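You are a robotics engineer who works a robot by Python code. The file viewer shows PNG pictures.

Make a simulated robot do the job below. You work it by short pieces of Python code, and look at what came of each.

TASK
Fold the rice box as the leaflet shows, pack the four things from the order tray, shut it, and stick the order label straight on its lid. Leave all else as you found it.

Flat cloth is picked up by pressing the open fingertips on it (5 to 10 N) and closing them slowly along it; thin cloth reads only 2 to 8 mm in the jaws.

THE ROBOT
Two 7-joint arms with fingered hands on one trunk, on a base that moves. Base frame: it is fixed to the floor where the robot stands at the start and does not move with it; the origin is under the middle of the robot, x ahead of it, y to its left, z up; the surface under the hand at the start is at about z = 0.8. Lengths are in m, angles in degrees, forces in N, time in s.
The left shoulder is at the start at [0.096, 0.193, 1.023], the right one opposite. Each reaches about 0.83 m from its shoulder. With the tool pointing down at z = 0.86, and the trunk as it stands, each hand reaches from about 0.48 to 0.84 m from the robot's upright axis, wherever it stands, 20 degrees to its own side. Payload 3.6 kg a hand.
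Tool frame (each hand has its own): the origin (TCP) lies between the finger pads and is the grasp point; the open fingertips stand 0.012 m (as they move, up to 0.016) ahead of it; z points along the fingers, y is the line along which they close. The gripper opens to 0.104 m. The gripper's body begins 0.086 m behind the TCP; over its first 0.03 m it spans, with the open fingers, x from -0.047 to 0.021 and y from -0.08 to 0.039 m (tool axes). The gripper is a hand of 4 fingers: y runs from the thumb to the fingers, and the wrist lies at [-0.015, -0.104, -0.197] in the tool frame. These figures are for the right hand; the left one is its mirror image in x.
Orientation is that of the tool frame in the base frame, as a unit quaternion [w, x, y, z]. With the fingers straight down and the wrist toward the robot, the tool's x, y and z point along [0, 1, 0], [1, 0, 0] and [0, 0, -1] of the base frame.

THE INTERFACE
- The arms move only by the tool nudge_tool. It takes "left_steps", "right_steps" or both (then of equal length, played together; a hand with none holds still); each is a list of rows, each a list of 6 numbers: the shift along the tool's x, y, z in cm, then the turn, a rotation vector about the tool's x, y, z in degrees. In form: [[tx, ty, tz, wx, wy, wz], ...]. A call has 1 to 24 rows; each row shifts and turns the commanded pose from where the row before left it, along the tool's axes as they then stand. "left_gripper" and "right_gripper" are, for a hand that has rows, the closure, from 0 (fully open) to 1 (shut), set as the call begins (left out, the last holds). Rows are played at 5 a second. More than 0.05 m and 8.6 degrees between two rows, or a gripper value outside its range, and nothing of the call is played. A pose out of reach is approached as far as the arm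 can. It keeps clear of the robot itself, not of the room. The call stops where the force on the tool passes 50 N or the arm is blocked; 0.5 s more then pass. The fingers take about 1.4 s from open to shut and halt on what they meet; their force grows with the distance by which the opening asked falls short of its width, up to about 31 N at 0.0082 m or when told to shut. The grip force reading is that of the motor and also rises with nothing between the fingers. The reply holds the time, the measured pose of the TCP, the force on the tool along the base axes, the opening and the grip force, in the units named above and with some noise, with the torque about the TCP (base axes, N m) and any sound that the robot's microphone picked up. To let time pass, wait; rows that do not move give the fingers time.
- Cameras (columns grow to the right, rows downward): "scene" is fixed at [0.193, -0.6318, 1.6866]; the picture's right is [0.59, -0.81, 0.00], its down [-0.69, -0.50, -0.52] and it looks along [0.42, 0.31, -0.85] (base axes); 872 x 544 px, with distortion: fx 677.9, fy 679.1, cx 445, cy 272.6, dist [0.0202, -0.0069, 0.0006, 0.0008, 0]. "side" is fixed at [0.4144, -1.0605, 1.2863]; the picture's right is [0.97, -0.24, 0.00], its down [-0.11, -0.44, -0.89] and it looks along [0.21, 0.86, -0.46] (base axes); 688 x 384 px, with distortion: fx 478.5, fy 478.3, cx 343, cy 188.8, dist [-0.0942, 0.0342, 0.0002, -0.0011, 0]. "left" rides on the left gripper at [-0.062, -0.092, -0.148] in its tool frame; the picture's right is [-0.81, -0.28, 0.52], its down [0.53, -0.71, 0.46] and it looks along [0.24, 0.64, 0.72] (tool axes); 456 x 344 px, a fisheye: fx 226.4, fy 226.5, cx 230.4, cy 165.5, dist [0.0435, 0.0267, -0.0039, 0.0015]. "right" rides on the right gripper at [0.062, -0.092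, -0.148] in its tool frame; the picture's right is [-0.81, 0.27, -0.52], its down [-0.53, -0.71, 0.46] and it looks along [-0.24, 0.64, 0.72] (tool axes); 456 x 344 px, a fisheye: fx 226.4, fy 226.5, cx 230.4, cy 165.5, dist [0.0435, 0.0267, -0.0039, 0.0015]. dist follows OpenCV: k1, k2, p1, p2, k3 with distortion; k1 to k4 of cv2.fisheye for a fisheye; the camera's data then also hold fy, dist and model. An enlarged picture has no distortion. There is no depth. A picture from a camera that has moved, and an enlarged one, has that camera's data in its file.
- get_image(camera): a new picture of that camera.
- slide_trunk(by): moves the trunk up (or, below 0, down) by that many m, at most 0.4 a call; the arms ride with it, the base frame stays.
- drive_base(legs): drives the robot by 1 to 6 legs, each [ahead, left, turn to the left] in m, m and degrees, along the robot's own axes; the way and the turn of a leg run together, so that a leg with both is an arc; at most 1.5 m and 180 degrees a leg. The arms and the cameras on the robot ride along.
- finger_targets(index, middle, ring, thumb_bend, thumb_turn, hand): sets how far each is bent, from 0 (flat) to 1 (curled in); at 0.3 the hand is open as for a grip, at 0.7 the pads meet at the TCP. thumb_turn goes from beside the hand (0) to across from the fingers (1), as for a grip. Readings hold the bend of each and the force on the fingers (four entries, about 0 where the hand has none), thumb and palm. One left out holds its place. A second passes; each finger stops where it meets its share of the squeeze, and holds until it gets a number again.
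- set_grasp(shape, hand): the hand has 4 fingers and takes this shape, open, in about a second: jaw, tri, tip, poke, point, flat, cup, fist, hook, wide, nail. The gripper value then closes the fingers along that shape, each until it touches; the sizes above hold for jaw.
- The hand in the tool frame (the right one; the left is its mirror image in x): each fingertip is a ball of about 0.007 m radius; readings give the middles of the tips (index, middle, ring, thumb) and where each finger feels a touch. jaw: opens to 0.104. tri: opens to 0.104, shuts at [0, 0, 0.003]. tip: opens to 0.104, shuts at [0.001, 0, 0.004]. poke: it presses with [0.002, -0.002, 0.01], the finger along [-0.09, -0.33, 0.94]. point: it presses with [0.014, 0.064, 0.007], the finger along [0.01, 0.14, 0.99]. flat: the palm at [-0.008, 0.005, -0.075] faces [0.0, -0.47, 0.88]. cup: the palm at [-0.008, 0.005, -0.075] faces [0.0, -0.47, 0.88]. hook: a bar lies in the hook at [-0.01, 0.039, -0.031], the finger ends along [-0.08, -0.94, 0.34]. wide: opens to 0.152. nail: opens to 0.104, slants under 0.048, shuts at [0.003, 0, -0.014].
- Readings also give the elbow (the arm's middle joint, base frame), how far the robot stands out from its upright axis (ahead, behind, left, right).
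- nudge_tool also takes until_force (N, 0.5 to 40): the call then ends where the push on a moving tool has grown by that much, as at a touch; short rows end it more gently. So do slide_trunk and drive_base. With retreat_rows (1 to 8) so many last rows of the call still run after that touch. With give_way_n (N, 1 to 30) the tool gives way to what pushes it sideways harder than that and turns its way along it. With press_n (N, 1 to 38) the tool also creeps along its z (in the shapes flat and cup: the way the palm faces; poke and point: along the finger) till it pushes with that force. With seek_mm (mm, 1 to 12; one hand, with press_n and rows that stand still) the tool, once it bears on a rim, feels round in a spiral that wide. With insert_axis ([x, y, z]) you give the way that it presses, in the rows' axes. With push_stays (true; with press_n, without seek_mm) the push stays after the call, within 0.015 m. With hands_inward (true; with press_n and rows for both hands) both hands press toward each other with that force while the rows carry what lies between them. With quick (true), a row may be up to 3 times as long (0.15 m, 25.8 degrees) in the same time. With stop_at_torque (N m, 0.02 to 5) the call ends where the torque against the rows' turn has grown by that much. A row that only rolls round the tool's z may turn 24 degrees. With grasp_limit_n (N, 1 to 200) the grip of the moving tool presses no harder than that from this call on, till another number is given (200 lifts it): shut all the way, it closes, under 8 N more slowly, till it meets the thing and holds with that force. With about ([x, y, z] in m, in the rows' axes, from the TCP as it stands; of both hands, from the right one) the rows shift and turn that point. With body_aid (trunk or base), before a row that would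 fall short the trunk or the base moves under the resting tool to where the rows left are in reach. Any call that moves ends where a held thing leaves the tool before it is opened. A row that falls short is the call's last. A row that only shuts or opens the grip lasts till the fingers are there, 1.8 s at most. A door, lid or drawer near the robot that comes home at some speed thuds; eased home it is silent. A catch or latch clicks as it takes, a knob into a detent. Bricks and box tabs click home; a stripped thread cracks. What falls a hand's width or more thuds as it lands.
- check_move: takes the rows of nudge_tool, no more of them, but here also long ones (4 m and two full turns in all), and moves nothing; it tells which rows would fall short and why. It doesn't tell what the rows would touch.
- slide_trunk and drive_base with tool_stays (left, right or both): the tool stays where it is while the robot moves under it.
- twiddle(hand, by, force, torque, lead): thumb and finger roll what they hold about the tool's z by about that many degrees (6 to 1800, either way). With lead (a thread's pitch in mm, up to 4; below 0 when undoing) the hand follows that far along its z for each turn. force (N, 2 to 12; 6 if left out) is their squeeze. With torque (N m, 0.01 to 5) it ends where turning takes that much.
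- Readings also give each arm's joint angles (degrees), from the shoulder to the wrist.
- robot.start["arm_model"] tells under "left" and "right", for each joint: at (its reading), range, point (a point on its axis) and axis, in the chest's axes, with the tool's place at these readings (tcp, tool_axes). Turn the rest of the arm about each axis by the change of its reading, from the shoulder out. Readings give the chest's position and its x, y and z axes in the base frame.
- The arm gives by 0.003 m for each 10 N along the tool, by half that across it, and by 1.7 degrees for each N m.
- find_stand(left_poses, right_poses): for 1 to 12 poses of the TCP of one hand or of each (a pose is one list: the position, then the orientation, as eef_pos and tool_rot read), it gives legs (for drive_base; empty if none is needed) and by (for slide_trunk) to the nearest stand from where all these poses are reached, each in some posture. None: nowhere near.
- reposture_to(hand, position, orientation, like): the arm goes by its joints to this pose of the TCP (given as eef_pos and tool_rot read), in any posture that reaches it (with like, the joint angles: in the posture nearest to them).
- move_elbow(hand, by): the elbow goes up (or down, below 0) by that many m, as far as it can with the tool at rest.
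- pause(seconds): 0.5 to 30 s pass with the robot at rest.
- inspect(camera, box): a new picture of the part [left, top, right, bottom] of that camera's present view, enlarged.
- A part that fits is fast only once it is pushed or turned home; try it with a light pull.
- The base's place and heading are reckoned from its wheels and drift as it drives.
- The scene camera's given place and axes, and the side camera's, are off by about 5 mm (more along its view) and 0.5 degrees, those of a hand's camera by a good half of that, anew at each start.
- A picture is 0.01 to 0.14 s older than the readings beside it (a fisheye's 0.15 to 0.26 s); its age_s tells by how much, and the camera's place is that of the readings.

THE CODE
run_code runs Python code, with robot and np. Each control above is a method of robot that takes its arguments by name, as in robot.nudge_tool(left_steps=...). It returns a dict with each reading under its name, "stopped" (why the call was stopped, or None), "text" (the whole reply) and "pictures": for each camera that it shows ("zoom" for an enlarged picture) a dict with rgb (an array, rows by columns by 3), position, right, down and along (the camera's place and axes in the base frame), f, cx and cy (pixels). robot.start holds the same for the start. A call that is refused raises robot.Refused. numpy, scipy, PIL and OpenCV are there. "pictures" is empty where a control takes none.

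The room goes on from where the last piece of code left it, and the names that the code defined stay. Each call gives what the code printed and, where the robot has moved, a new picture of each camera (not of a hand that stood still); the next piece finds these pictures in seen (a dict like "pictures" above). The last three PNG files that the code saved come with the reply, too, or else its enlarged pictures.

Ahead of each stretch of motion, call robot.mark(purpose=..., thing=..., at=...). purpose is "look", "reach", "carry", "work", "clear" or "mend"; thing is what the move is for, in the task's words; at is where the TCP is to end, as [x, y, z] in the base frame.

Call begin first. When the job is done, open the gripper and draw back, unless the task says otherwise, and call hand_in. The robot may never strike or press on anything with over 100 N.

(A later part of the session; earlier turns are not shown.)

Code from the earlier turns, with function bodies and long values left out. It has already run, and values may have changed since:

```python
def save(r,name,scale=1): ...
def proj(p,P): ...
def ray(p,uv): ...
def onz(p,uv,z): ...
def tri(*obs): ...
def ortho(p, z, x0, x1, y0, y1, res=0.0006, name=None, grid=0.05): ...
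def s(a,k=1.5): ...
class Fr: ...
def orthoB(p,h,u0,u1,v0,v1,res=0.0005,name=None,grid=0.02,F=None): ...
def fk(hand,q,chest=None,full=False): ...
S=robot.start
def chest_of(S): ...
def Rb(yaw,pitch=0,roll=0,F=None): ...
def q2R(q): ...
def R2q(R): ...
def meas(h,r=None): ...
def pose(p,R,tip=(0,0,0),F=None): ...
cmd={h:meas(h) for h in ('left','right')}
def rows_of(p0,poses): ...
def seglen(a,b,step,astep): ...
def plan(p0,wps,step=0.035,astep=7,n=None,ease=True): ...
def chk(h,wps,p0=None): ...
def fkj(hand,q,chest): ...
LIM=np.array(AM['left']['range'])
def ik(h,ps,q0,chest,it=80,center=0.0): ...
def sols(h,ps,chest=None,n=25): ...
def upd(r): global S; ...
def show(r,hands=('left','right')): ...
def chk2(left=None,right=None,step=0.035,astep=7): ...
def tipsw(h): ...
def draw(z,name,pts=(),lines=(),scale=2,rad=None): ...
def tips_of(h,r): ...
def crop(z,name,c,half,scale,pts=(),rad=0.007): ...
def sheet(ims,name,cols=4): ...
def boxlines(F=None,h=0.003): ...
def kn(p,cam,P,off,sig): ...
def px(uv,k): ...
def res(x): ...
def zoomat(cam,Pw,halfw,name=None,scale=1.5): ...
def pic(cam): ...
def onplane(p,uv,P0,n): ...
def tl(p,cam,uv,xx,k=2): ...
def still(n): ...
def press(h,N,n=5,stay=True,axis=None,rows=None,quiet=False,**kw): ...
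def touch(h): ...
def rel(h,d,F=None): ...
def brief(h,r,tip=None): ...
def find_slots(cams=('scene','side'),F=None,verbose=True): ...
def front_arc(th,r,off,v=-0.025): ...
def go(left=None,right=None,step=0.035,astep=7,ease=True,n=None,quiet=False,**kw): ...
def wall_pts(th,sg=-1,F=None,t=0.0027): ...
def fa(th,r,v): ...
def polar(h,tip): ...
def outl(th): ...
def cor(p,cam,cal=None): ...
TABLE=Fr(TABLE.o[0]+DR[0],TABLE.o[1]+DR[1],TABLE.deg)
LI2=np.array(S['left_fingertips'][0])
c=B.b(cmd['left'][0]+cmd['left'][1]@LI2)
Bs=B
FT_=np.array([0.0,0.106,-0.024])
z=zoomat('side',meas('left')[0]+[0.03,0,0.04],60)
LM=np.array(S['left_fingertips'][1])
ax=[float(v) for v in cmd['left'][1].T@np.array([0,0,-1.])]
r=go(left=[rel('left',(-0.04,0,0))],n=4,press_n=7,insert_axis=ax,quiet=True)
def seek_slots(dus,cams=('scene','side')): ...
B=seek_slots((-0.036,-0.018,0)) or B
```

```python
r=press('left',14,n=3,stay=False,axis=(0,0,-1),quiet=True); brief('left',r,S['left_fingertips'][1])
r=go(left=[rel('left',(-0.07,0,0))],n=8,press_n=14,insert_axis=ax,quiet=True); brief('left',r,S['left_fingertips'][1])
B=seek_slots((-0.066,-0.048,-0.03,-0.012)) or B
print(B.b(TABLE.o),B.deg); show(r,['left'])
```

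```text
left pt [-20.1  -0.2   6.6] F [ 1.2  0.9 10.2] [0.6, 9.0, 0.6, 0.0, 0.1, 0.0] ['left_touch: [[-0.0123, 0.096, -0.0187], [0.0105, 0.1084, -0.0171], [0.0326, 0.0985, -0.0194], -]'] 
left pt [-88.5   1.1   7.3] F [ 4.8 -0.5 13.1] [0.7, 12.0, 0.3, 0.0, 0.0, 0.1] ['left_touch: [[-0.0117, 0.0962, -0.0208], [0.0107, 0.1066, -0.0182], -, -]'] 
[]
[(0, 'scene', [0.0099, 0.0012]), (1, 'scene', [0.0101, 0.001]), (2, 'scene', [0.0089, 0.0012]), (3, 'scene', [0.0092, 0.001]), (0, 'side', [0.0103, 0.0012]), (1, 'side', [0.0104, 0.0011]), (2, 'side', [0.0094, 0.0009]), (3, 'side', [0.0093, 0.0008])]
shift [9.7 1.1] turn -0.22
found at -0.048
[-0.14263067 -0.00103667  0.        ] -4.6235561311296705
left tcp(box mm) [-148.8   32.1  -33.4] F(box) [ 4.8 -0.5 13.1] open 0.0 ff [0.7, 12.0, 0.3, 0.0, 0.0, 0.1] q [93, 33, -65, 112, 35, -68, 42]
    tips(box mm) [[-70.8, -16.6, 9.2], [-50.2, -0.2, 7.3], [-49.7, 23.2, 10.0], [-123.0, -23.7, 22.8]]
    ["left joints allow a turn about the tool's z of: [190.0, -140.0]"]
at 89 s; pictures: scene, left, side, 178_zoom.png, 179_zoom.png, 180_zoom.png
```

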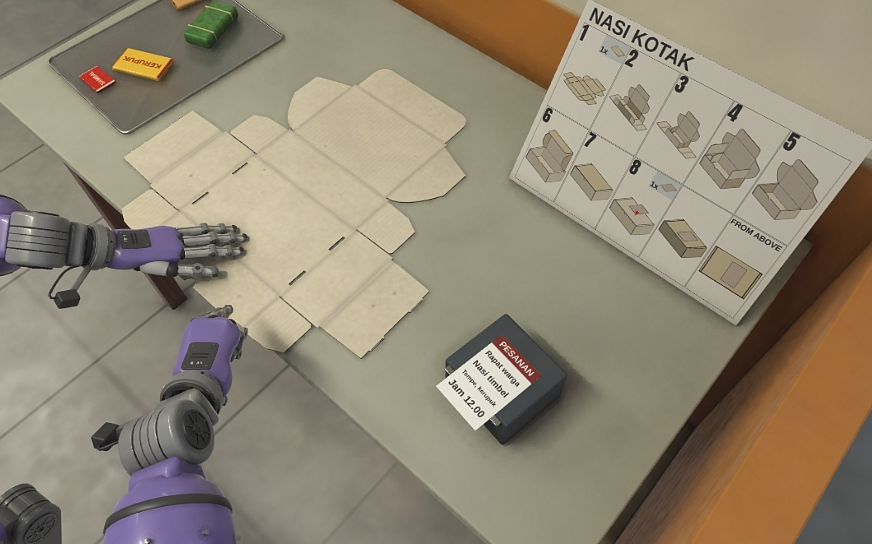

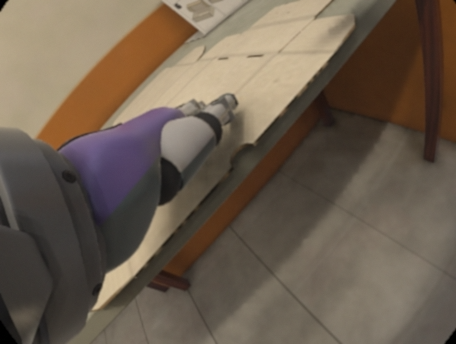

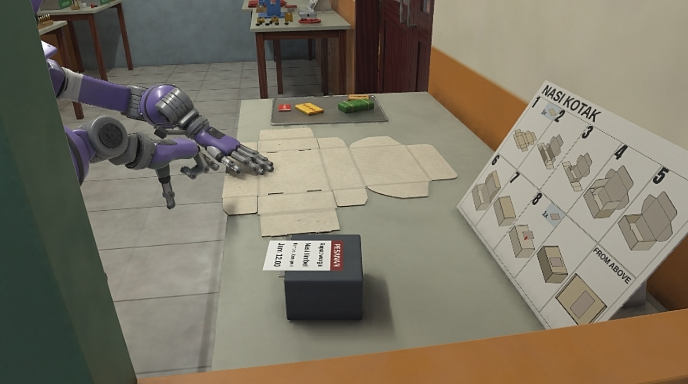

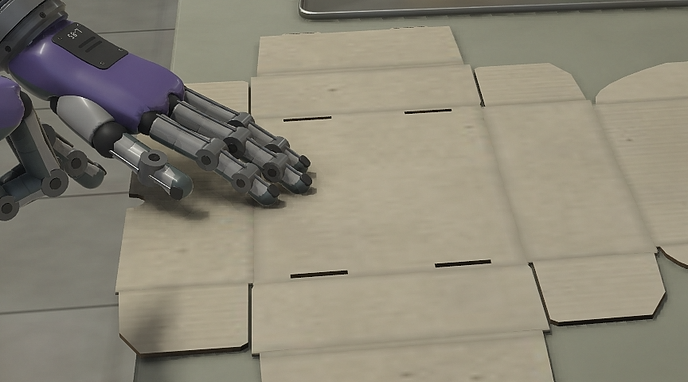

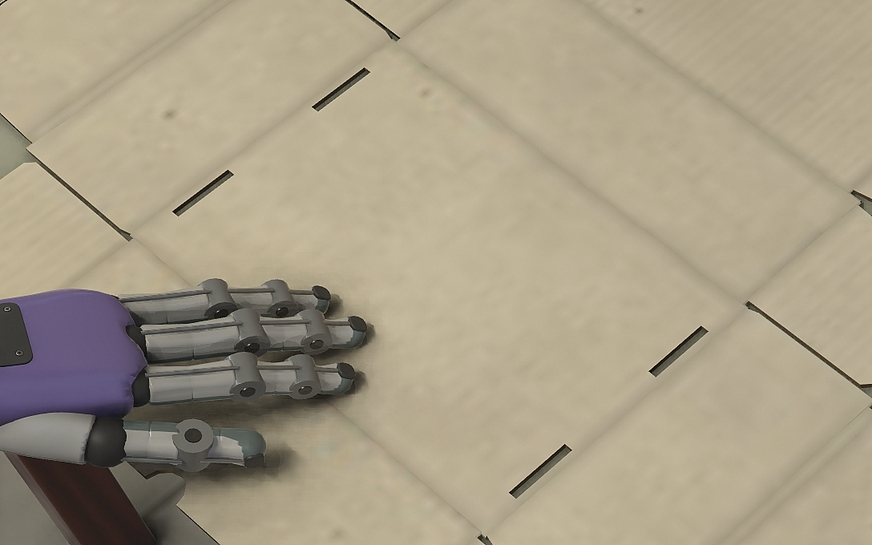

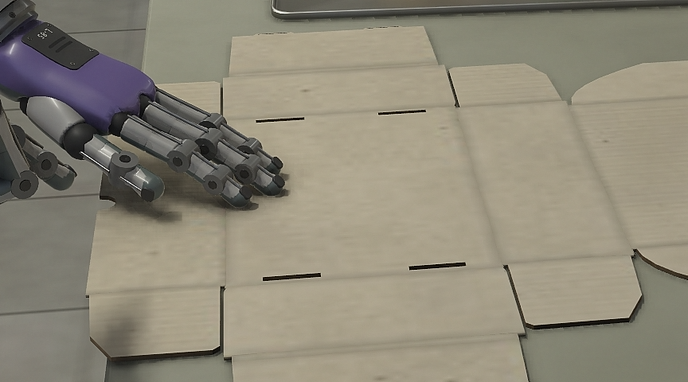

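```python
r=go(left=[rel('left',(-0.032,0,0))],n=5,press_n=14,insert_axis=ax,quiet=True); brief('left',r,S['left_fingertips'][1])
B=seek_slots((-0.018,-0.033,0)) or B
print(B.b(TABLE.o),B.deg)
e=B.b(TABLE.o)[0]; o=B.w((e+0.045,0,0)); BA=Fr(o[0],o[1],B.deg); print('to go',e+0.045)
TH=np.array([0,-0.0595,0.002])
for yaw,pit,v in [(10,65,-0.025),(15,60,-0.03),(10,70,-0.03)]:
    print(yaw,pit,v)
    chk2(left=[rel('left',(0,0,0.03)),pose((0.025,0.04,0.05),Rb(-85),F=BA)],
     right=[pose((-0.21,-0.09,0.02),Rb(20,50)),pose((-0.146,v,0.0014),Rb(yaw,pit)),pose((-0.146,v,0.0014),Rb(yaw,pit),F=BA)]+[pose(front_arc(t,0.066,0.0105,v),Rb(yaw,pit-max(0,t-40)*0.15),TH,F=BA) for t in (0,30,60,90,120)])
```

```text
left pt [-85.5  -0.2   8. ] F [ 4.5  0.2 13.8] [0.1, 13.8, 0.2, 0.0, 0.1, 0.0] ['left_touch: [-, [0.0101, 0.1064, -0.0165], -, -]'] 
[(0, 'scene', [0.0067, 0.0004]), (1, 'scene', [0.0071, 0.0004]), (2, 'scene', [0.0059, 0.0004]), (3, 'scene', [0.0063, 0.0002]), (0, 'side', [0.0072, 0.0004]), (1, 'side', [0.0074, 0.0005]), (2, 'side', [0.0065, 0.0002]), (3, 'side', [0.0064, 0.0002])]
shift [6.7 0.3] turn -0.18
found at -0.018
[-0.13131663 -0.00178984  0.        ] -4.80758546340686
to go -0.08631662658248733
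10 65 -0.025
['right hand would fall short: row 5, 6, 16 (row 5: joint 4 at its end (1 is at the shoulder); short by 0.016 m and 6.0 degrees; another posture of the arm reaches the last pose; with body_aid the robot looks for a place from which the rows are in reach)']
15 60 -0.03
['right hand would fall short: row 4, 5, 6, 13, 14, 15 (row 4: joint 4 at its end (1 is at the shoulder); short by 0.005 m and 2.0 degrees; another posture of the arm reaches the last pose; with body_aid the robot looks for a place from which the rows are in reach)']
10 70 -0.03
['right hand would fall short: row 4, 5, 6, 16 (row 4: joint 4 at its end (1 is at the shoulder); short by 0.004 m and 2.0 degrees; another posture of the arm reaches the last pose; with body_aid the robot looks for a place from which the rows are in reach)']
at 91 s; pictures: scene, left, side, 184_zoom.png, 185_zoom.png
```

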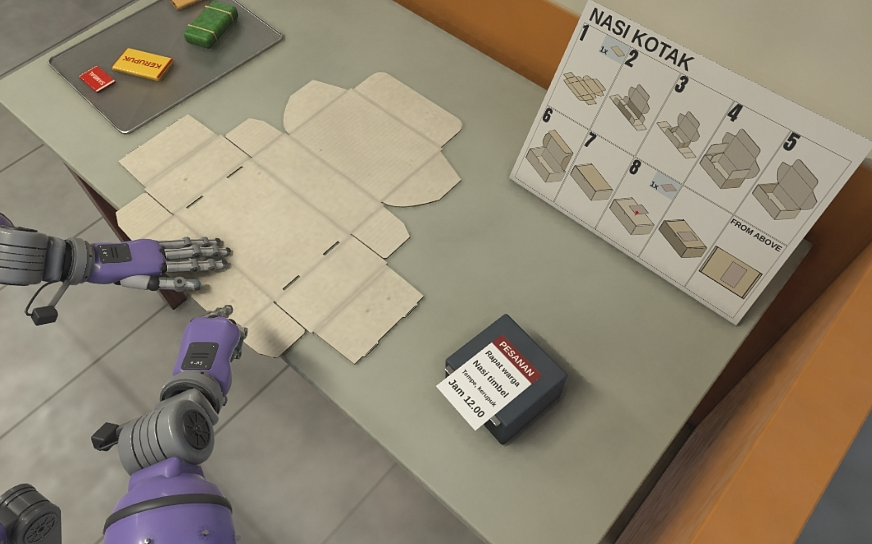

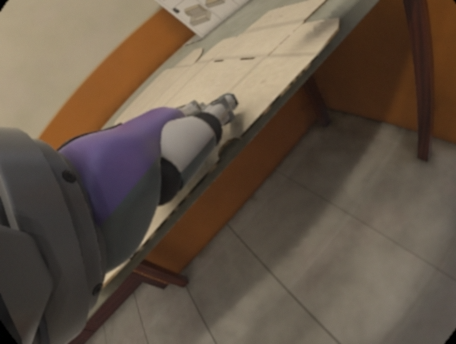

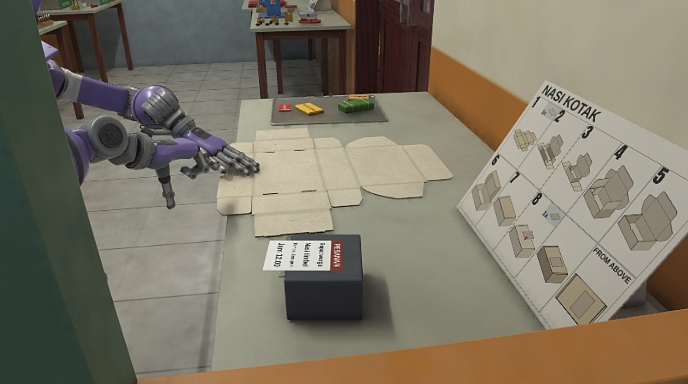

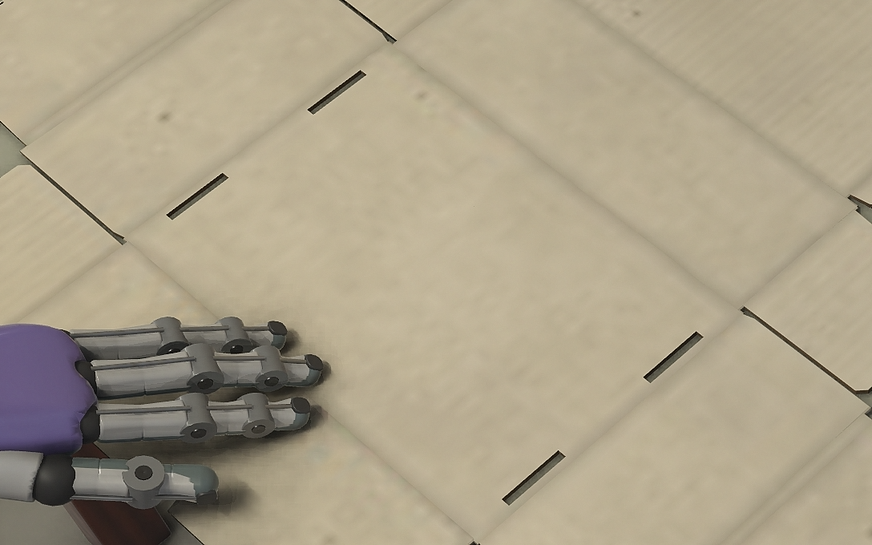

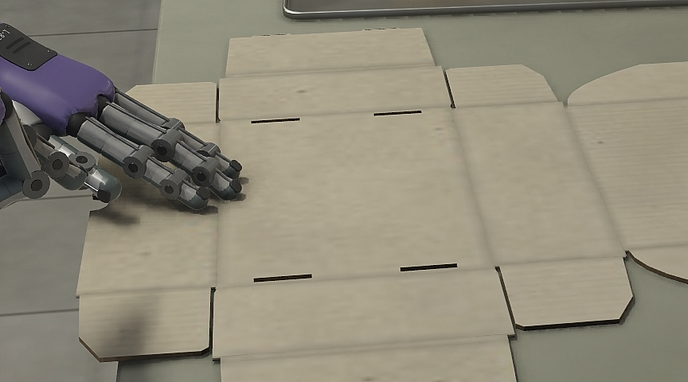

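```python
def track(h,wps,q0=None,p0=None,chest=None,verbose=True,step=0.03):
    chest=chest or chest_of(S); q=np.array(q0 if q0 is not None else S[h+'_joint angles'],float); Q=[];E=[];EL=[]
    for ps in plan(p0 or cmd[h],wps,step,8,ease=False):
        q,e,pts=ik(h,ps,q,chest,it=40,center=0.15); Q.append(q);E.append(e);EL.append(pts[3])
    Q=np.array(Q); m=np.minimum(Q-LIM[:,0],LIM[:,1]-Q)
    if verbose: print(h,'err %.4f'%max(E),'min margins',m.min(0).round().astype(int).tolist(),'end',Q[-1].round().astype(int).tolist(),'elbow z min %.2f'%np.array(EL)[:,2].min())
    return Q,E
def rpath(yaw,pit,v):
    return [pose((-0.20,-0.06,0.01),Rb(25,25)),pose((-0.18,v,0.0014),Rb(yaw,pit-8)),pose((-0.145,v,0.0014),Rb(yaw,pit)),pose((-0.145,v,0.0014),Rb(yaw,pit),F=BA)]+[pose(front_arc(t,0.06,0.0105,v),Rb(yaw,pit-max(0,t-40)*0.1),TH,F=BA) for t in (0,30,60,90,120)]
for yaw,pit,v in [(5,65,0.025),(10,60,0.025),(0,65,-0.025),(0,55,-0.025),(45,60,-0.04)]:
    print(yaw,pit,v); Q,E=track('right',rpath(yaw,pit,v)); print(Q[:,3].round().astype(int).tolist())
    chk2(left=[rel('left',(0,0,0.03)),pose((0.025,0.06,0.05),Rb(-85),F=BA)],right=rpath(yaw,pit,v))
```

```text
5 65 0.025
right err 0.0000 min margins [64, 36, 69, 3, 90, 31, 86] end [69, 13, -52, 123, -40, -73, 53] elbow z min 0.75
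[136, 139, 141, 141, 140, 138, 134, 127, 120, 113, 117, 121, 123, 125, 128, 130, 130, 127, 123]
['every row is in reach']
10 60 0.025
right err 0.0000 min margins [64, 40, 69, 3, 101, 33, 89] end [74, 17, -52, 124, -28, -74, 53] elbow z min 0.76
[136, 139, 141, 141, 140, 138, 134, 127, 121, 119, 123, 127, 129, 130, 132, 133, 132, 129, 124]
['every row is in reach']
0 65 -0.025
right err 0.0000 min margins [64, 41, 71, 3, 89, 29, 87] end [66, 18, -47, 127, -41, -75, 52] elbow z min 0.75
[136, 139, 141, 141, 141, 140, 138, 134, 128, 121, 118, 122, 125, 128, 130, 133, 135, 135, 132, 127]
['every row is in reach']
0 55 -0.025
right err 0.0000 min margins [64, 38, 71, 3, 103, 23, 94] end [69, 15, -43, 126, -28, -82, 45] elbow z min 0.76
[136, 139, 141, 141, 141, 140, 137, 132, 126, 124, 128, 131, 133, 134, 135, 137, 135, 131, 126]
['every row is in reach']
45 60 -0.04
right err 0.0000 min margins [64, 67, 71, 3, 104, 48, 72] end [92, 56, -66, 123, -1, -23, 72] elbow z min 0.80
[136, 139, 141, 141, 140, 137, 133, 128, 121, 117, 122, 127, 131, 132, 134, 135, 134, 129, 123]
['every row is in reach']
at 91 s; pictures: scene, side
```

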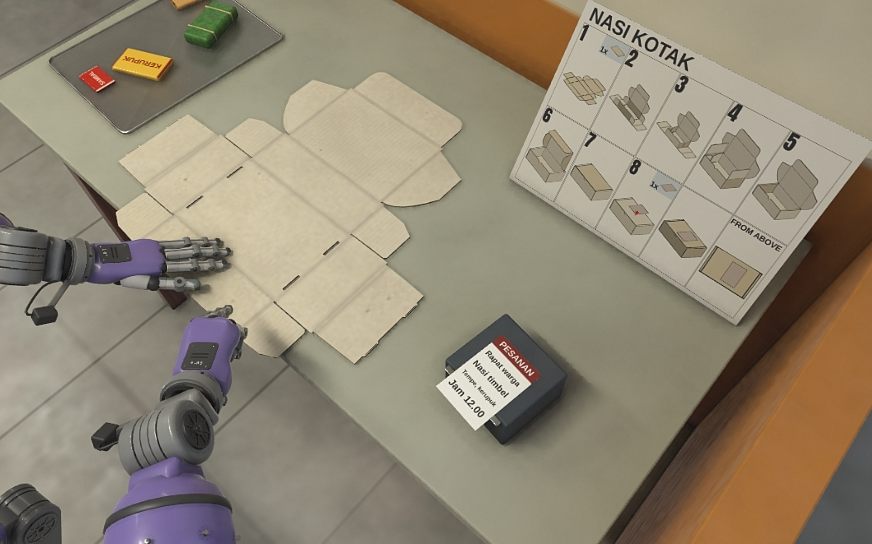

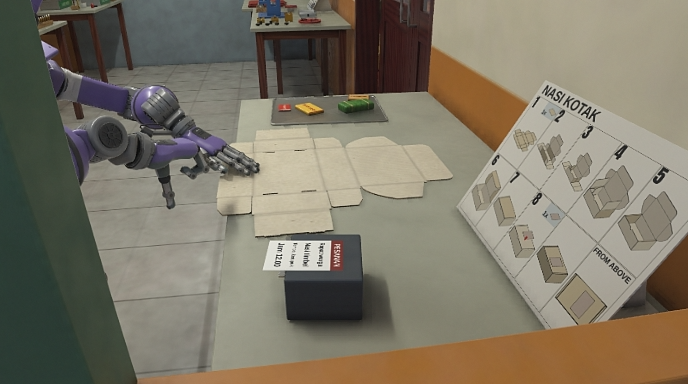

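```python
V=-0.027; RP=Rb(3,66)
robot.mark(purpose='reach',thing='front wall (pinch the overhang)',at=B.w((-0.145,V,0.0014)).tolist())
r=go(left=[rel('left',(0,0,0.035)),pose((0.025,0.06,0.05),Rb(-85),F=BA)],right=[pose((-0.20,-0.06,0.01),Rb(25,25)),pose((-0.18,V,0.0014),Rb(3,60))],quiet=True)
r=upd(robot.set_grasp(shape='jaw',hand='right')); r=upd(robot.set_grasp(shape='jaw',hand='left'))
cmd['left']=meas('left');cmd['right']=meas('right')
r=go(right=[pose((-0.146,V,0.002),RP)],right_gripper=0.55,n=4); show(r,['left'])
z=zoomat('side',meas('right')[0],45); draw(z,'a.png',pts=list(tipsw('right')),rad=0.007)
```

```text
right tcp(box mm) [-144.6  -26.1    2.1] F(box) [ 0.2 -0.3 -0.2] open 0.0494 ff [0.0, 0.1, 0.1, 0.0, 0.0, 0.1] q [78, 34, -86, 118, -60, -86, 93]
    tips(box mm) [[-129.0, -19.5, 29.5], [-128.8, -36.0, 29.5], [-130.8, -52.1, 30.9], [-155.1, -26.5, -29.4]]
    ["right joints allow a turn about the tool's z of: [160.0, -300.0]"]
left tcp(box mm) [-59.8  58.5  34.5] F(box) [ 0.4  0.1 -0.3] open 0.0965 ff [0.0, 0.0, 0.0, 0.0, 0.0, 0.1] q [117, 11, -58, 44, 94, -88, -60]
    tips(box mm) [[-61.6, -1.1, 30.1], [-44.8, -1.2, 28.6], [-27.8, 0.8, 31.7], [-64.8, 118.9, 33.8]]
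    ["right joints allow a turn about the tool's z of: [160.0, -300.0]"]
at 97 s; pictures: scene, right, left, side, a.png
```

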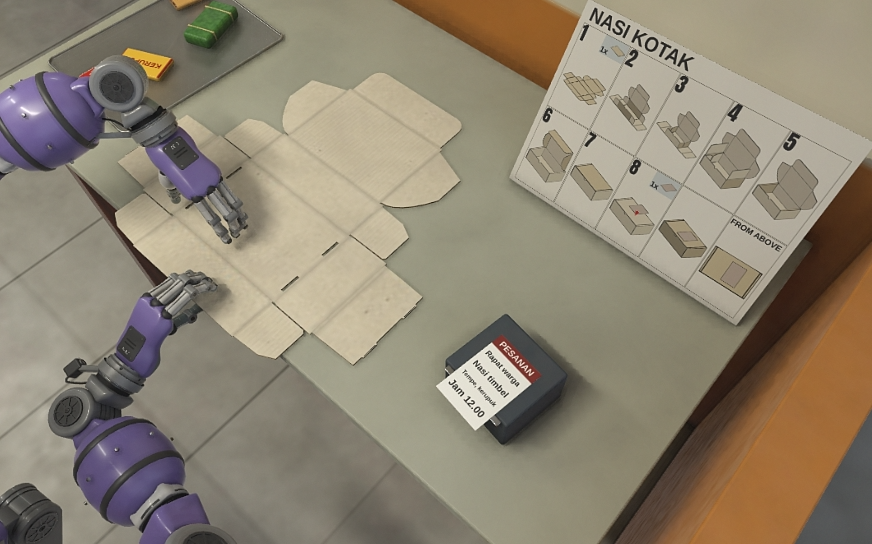

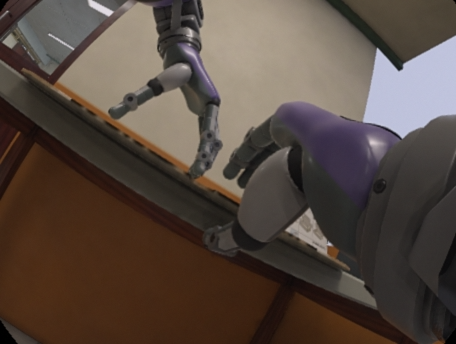

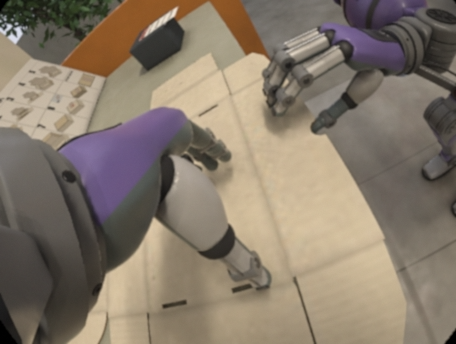

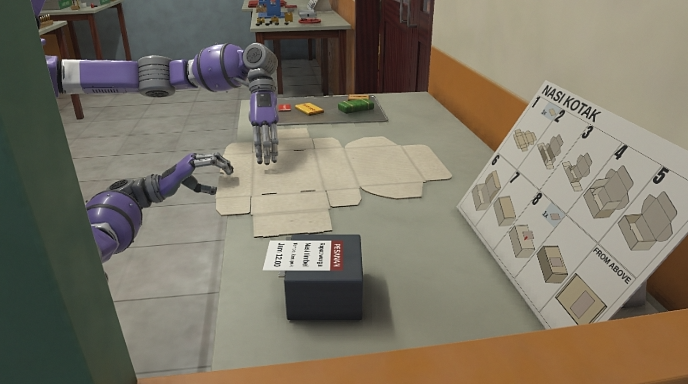

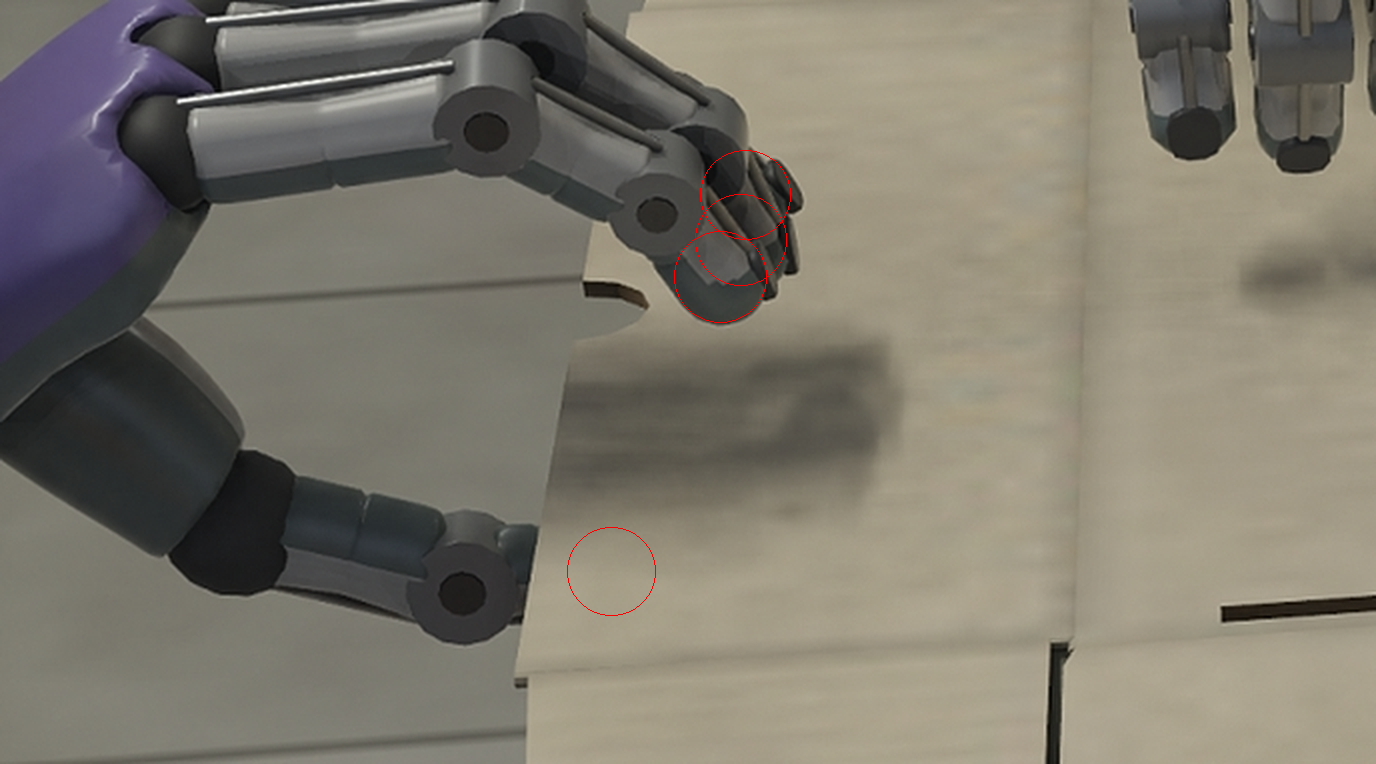

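```python
r=upd(robot.nudge_tool(right_steps=still(1),right_gripper=1.0,grasp_limit_n=8)); brief('right',r); print(S['right_opening'],S['right_finger_force'])
robot.mark(purpose='carry',thing='rice box blank (slide its front over the table edge)',at=BA.w((-0.146,V,0.002)).tolist())
if S['right_finger forces'][4]>1.5:
    r=go(right=[pose((-0.146,V,0.002),RP,F=BA)],step=0.018)
    B=seek_slots((-0.086,-0.068,-0.05,-0.03,0)) or B
    print(B.b(TABLE.o),B.deg)
```

```text
right pt [-145.4  -26.5    4.1] F [0.4 0.6 3.8] [3.3, 0.6, 5.0, 0.0, 5.2, 0.0] ['right_touch: [[0.0064, 0.0015, 0.0068], [-0.0106, 0.002, 0.0064], [-0.0274, 0.0001, 0.0035], [-0.0001, -0.0063, -0.0046]]'] 
0.001 8.0
right tcp(box mm) [-230.5  -26.4    2.3] F(box) [ 1.  -0.   1.7] open 0.0015 ff [6.2, 1.1, 2.5, 0.0, 7.9, 0.1] q [71, 34, -92, 128, -71, -95, 85]
    tips(box mm) [[-224.3, -19.8, 6.4], [-224.0, -37.1, 8.1], [-227.0, -53.0, 6.4], [-231.4, -26.2, -7.9]]
    ["right joints allow a turn about the tool's z of: [140.0, -80.0]"]
[(0, 'scene', [-0.0036, -0.0002]), (2, 'scene', [-0.0013, 0.0]), (3, 'scene', [-0.0019, 0.0008]), (0, 'side', [-0.0023, -0.0005]), (2, 'side', [-0.0016, -0.0006]), (3, 'side', [-0.0017, 0.0014])]
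shift [-2.4  0.3] turn 0.40
found at -0.086
[-0.04297132 -0.00174869  0.        ] -4.407727992404048
at 103 s; pictures: scene, right, side, 207_zoom.png, 208_zoom.png
```

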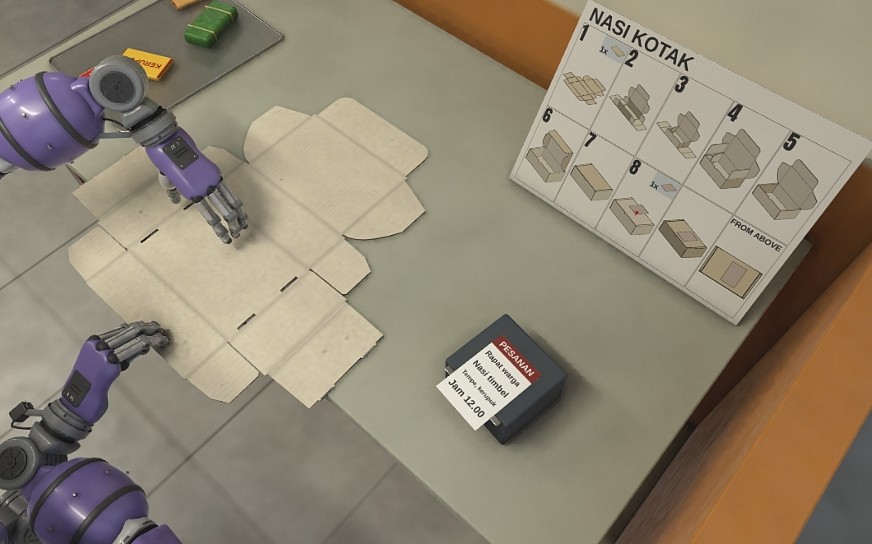

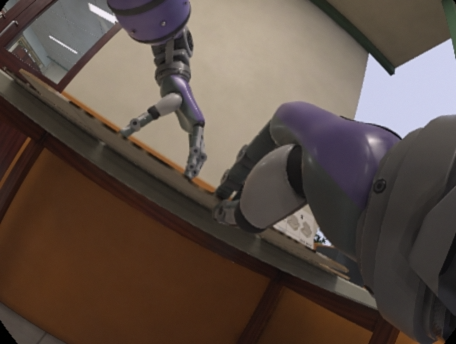

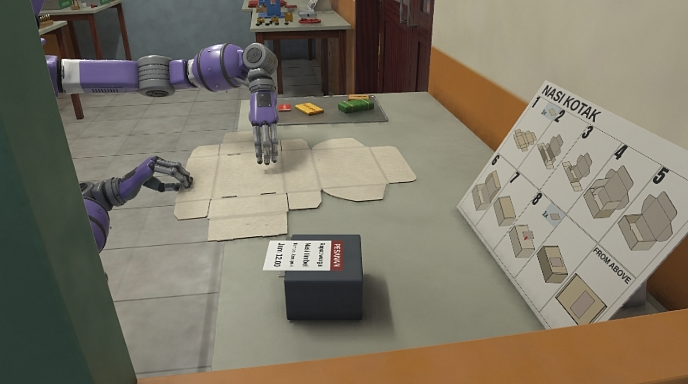

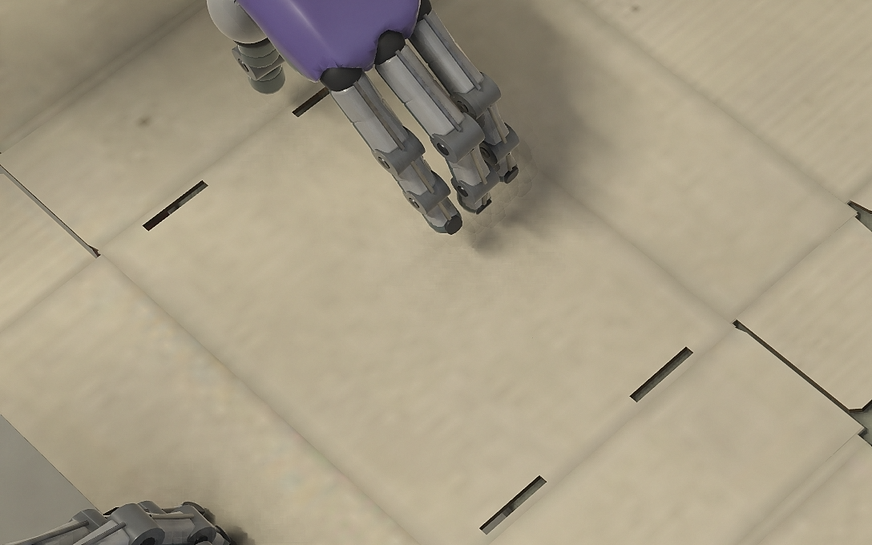

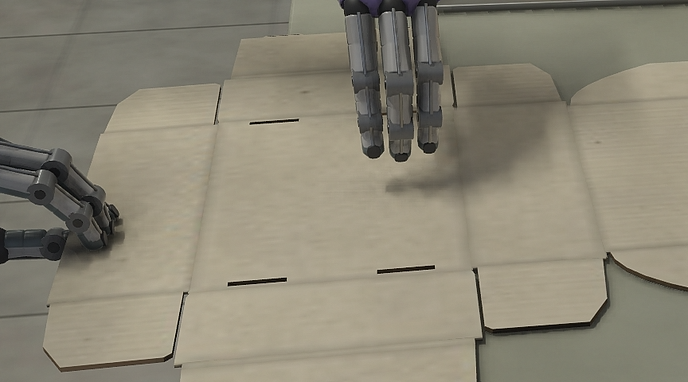

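```python
robot.mark(purpose='reach',thing='rice box base (hold it down)',at=B.w((0.025,0.055,0.012)).tolist())
r=go(left=[pose((0.025,0.055,0.015),Rb(-85,1))],right=[rel('right',(0,0,0.001))],n=5,right_gripper=0.0,quiet=True)
r=press('left',18,n=5,quiet=True); brief('left',r); cmd['right']=meas('right'); show(r,['right'])
B=find_slots(); print(B.b(TABLE.o),B.deg)
```

```text
left pt [25.  52.8 12. ] F [-2.1  2.8 18.5] [0.1, 10.5, 0.0, 0.0, 7.3, 0.0] ['left_touch: [-, [0.0081, 0.062, 0.011], -, [-0.0001, -0.0607, 0.0074]]'] 
right tcp(box mm) [-143.4  -24.8    1.9] F(box) [-0.1 -0.2 -0.1] open 0.0942 ff [0.0, 0.0, 0.0, 0.0, 0.1, 0.1] q [71, 34, -92, 128, -70, -95, 85]
    tips(box mm) [[-117.4, -16.9, 53.3], [-115.4, -34.1, 54.1], [-118.4, -51.5, 57.4], [-166.1, -25.5, -52.5]]
    ["left joints allow a turn about the tool's z of: [20.0, -180.0]"]
[(0, 'scene', [-0.0003, -0.0002]), (2, 'scene', [0.0004, -0.0001]), (3, 'scene', [-0.0006, -0.0002]), (0, 'side', [0.0007, -0.0005]), (2, 'side', [0.0001, -0.0006]), (3, 'side', [-0.0, -0.0006])]
shift [ 0.1 -0.4] turn -0.05
[-0.04303791 -0.0013957   0.        ] -4.456942894791471
at 107 s; pictures: scene, right, left, side, 213_zoom.png, 214_zoom.png
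```

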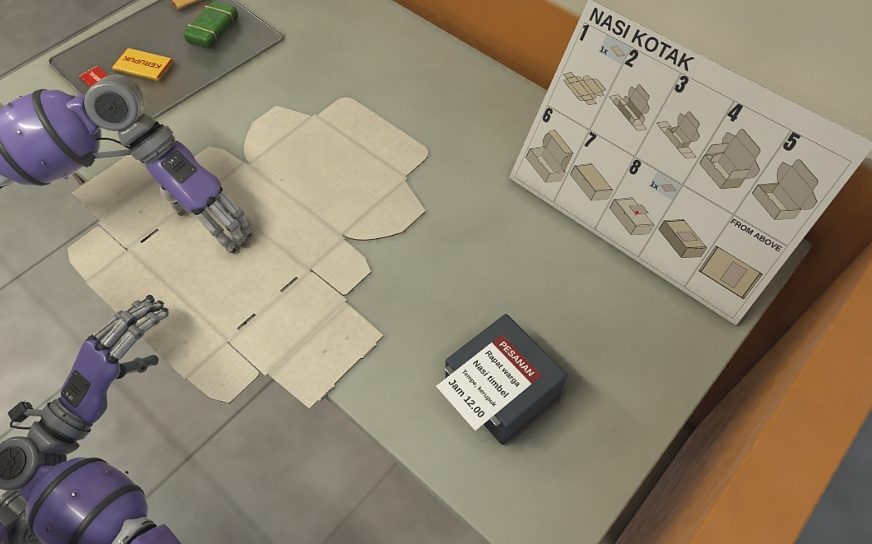

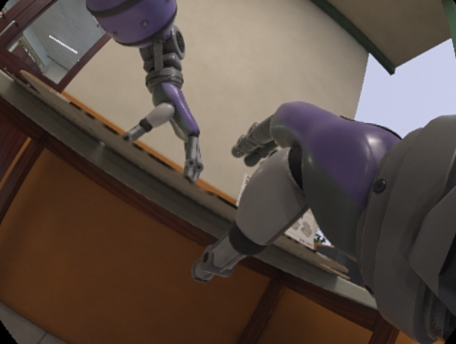

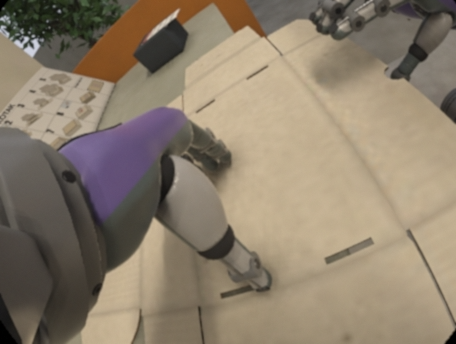

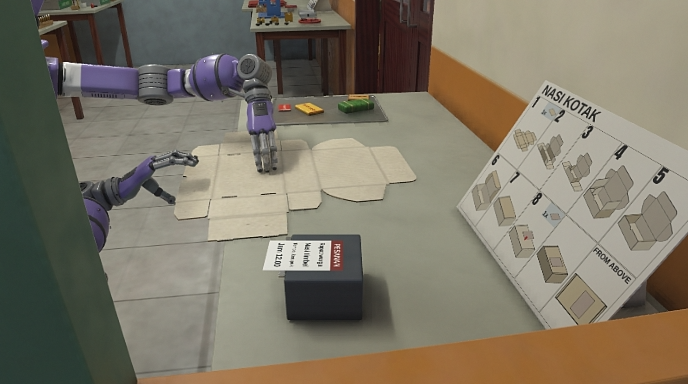

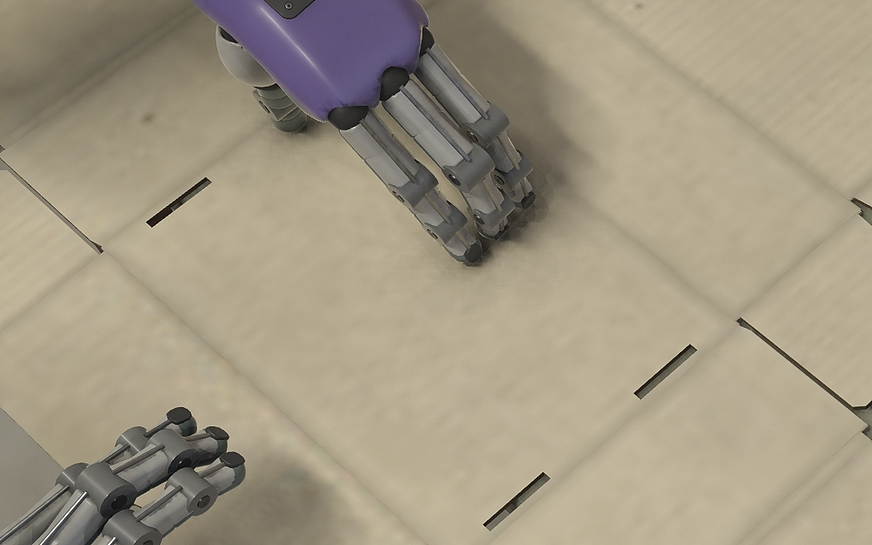

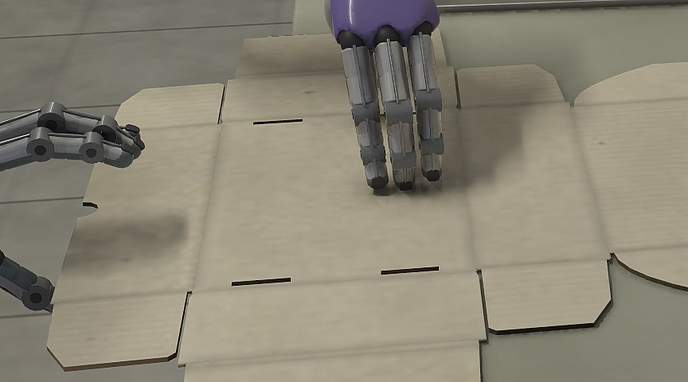

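```python
TH=np.array([0,-0.059,0.002])
def fpose(t,r=0.06): return pose(front_arc(t,r,0.0105,V),Rb(3,66-max(0,t-30)*0.12),TH)
def ftan(t):
    F=np.array(S['right_ft_force'])@B.R; a=np.radians(t); return 'Ft %.2f Fr %.2f'%(-(F[0]*np.sin(a)+F[2]*np.cos(a)),-F[0]*np.cos(a)+F[2]*np.sin(a))
robot.mark(purpose='work',thing='front wall (fold up)',at=fpose(112)[0].tolist())
r=go(right=[fpose(t) for t in (0,15,30,45,60)],step=0.022,quiet=True); brief('right',r,S['right_fingertips'][3]); print(ftan(60))
z=zoomat('side',B.w((-0.09,-0.1,0.04)),60,'a.png')
r=go(right=[fpose(t) for t in (75,90,100,112)],step=0.018,quiet=True); brief('right',r,S['right_fingertips'][3]); print(ftan(112)); brief('left',r)
def wall_outline(th,sg=-1,side=-1):
    f=wall_pts(th,sg); return [f(0.0,side*0.119),f(0.078,side*0.119),f(0.078,-side*0.119)]
z=zoomat('side',B.w((-0.07,-0.1,0.04)),60); draw(z,'b.png',lines=[wall_outline(t) for t in (90,100,110,120)],scale=1.7)
```

```text
right pt [-125.4  -29.1   46.4] F [-1.5 -0.8 -4.2] [0.0, 0.1, 0.0, 0.0, 4.7, 0.0] ['right_touch: [-, -, -, [-0.0007, -0.0573, 0.0008]]'] 
Ft 3.43 Fr -2.87
right pt [-69.3 -26.2  66.2] F [-3.7 -1.1 -1.3] [0.0, 0.0, 0.0, 0.0, 2.9, 0.0] ['right_touch: [-, -, -, [0.0016, -0.0556, 0.0065]]'] 
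Ft 2.97 Fr -2.60
left pt [27.  53.8 12.3] F [ 2.  -0.6 16.4] [0.0, 9.4, 0.0, 0.0, 7.4, 0.0] ['left_touch: [-, [0.0079, 0.0627, 0.0104], -, [-0.0022, -0.0643, 0.0068]]']
at 111 s; pictures: scene, right, side, a.png, b.png
```

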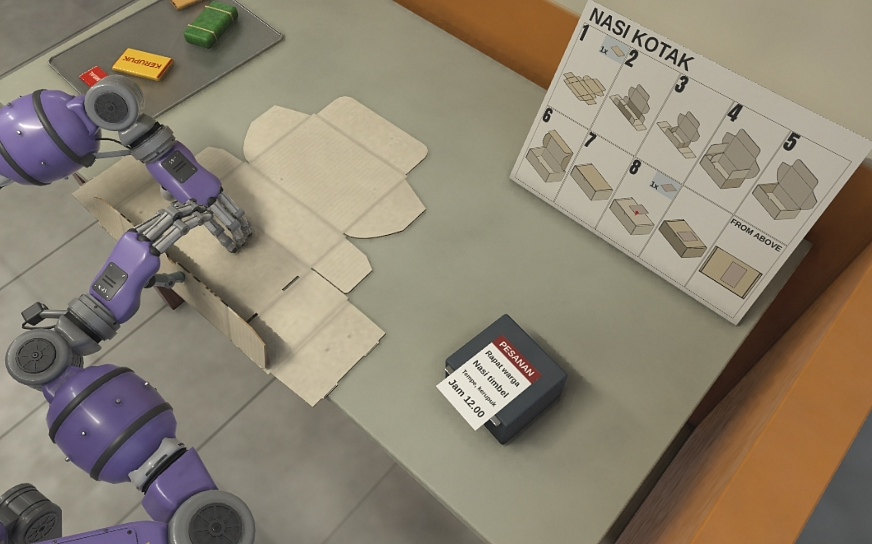

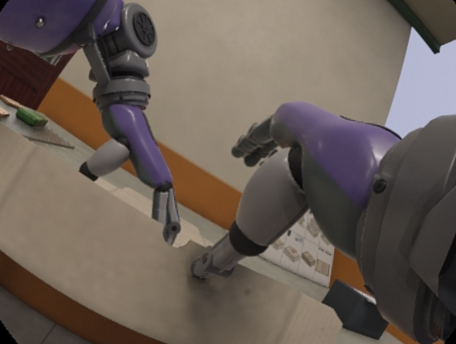

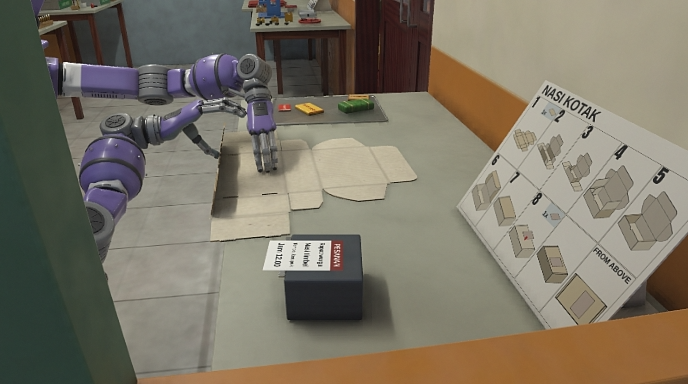

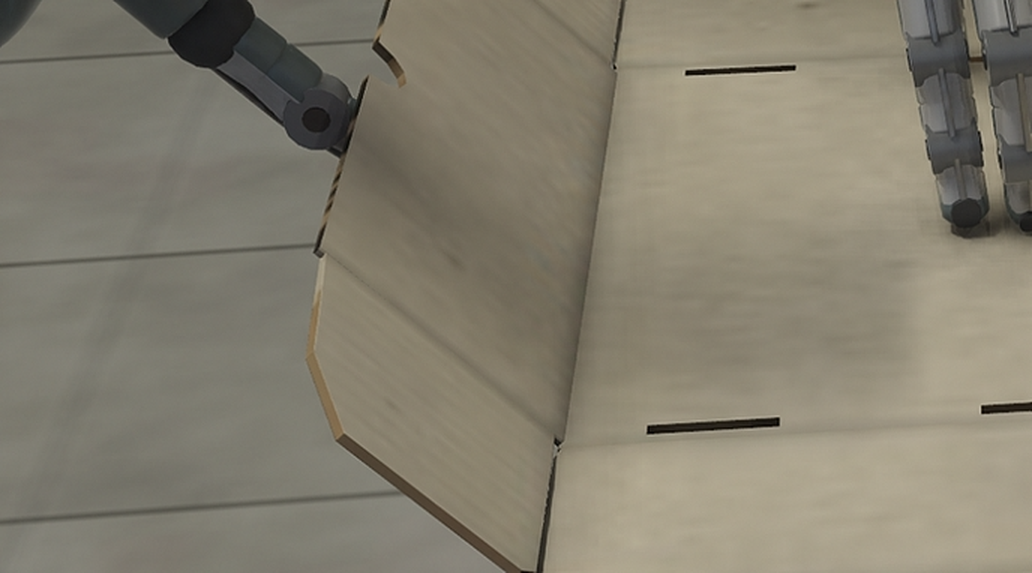

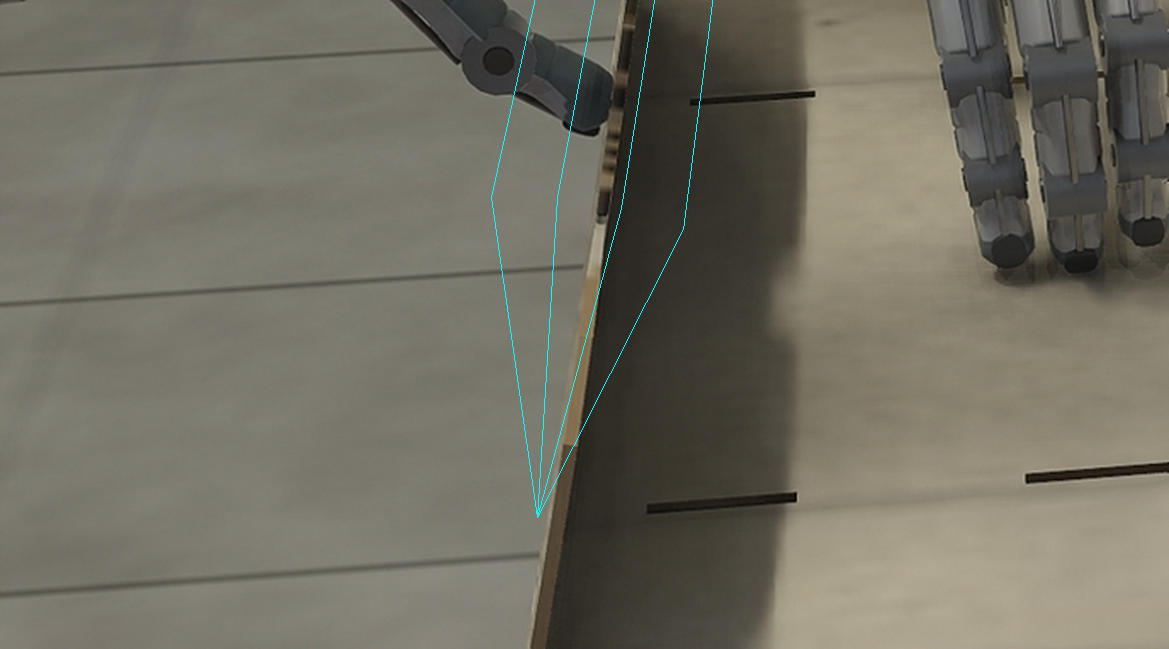

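```python
robot.mark(purpose='clear',thing='front wall',at=fpose(72)[0].tolist())
r=go(right=[fpose(t) for t in (100,86,72)],step=0.015,quiet=True); brief('right',r,S['right_fingertips'][3]); print(ftan(72))
B=find_slots(); print(B.b(TABLE.o),B.deg)
z=zoomat('side',B.w((-0.07,-0.1,0.04)),60); draw(z,'b.png',lines=[wall_outline(t) for t in (70,80,90,100)],scale=1.7)
```

```text
right pt [-108.6  -28.6   57.4] F [-1.4  0.6 -0.2] [0.0, 0.0, 0.1, 0.1, 0.2, 0.0] ['right_touch: [-, -, -, [-0.0009, -0.054, 0.0058]]'] 
Ft 1.35 Fr 0.23
[(2, 'scene', [0.0043, -0.0011]), (3, 'scene', [0.0026, -0.0003]), (0, 'side', [0.0006, -0.0017]), (2, 'side', [0.0028, -0.0017]), (3, 'side', [0.003, -0.0007])]
shift [ 1.8 -1. ] turn 0.65
[-0.04488933  0.00010295  0.        ] -3.8078699720584193
at 114 s; pictures: scene, right, side, b.png
```

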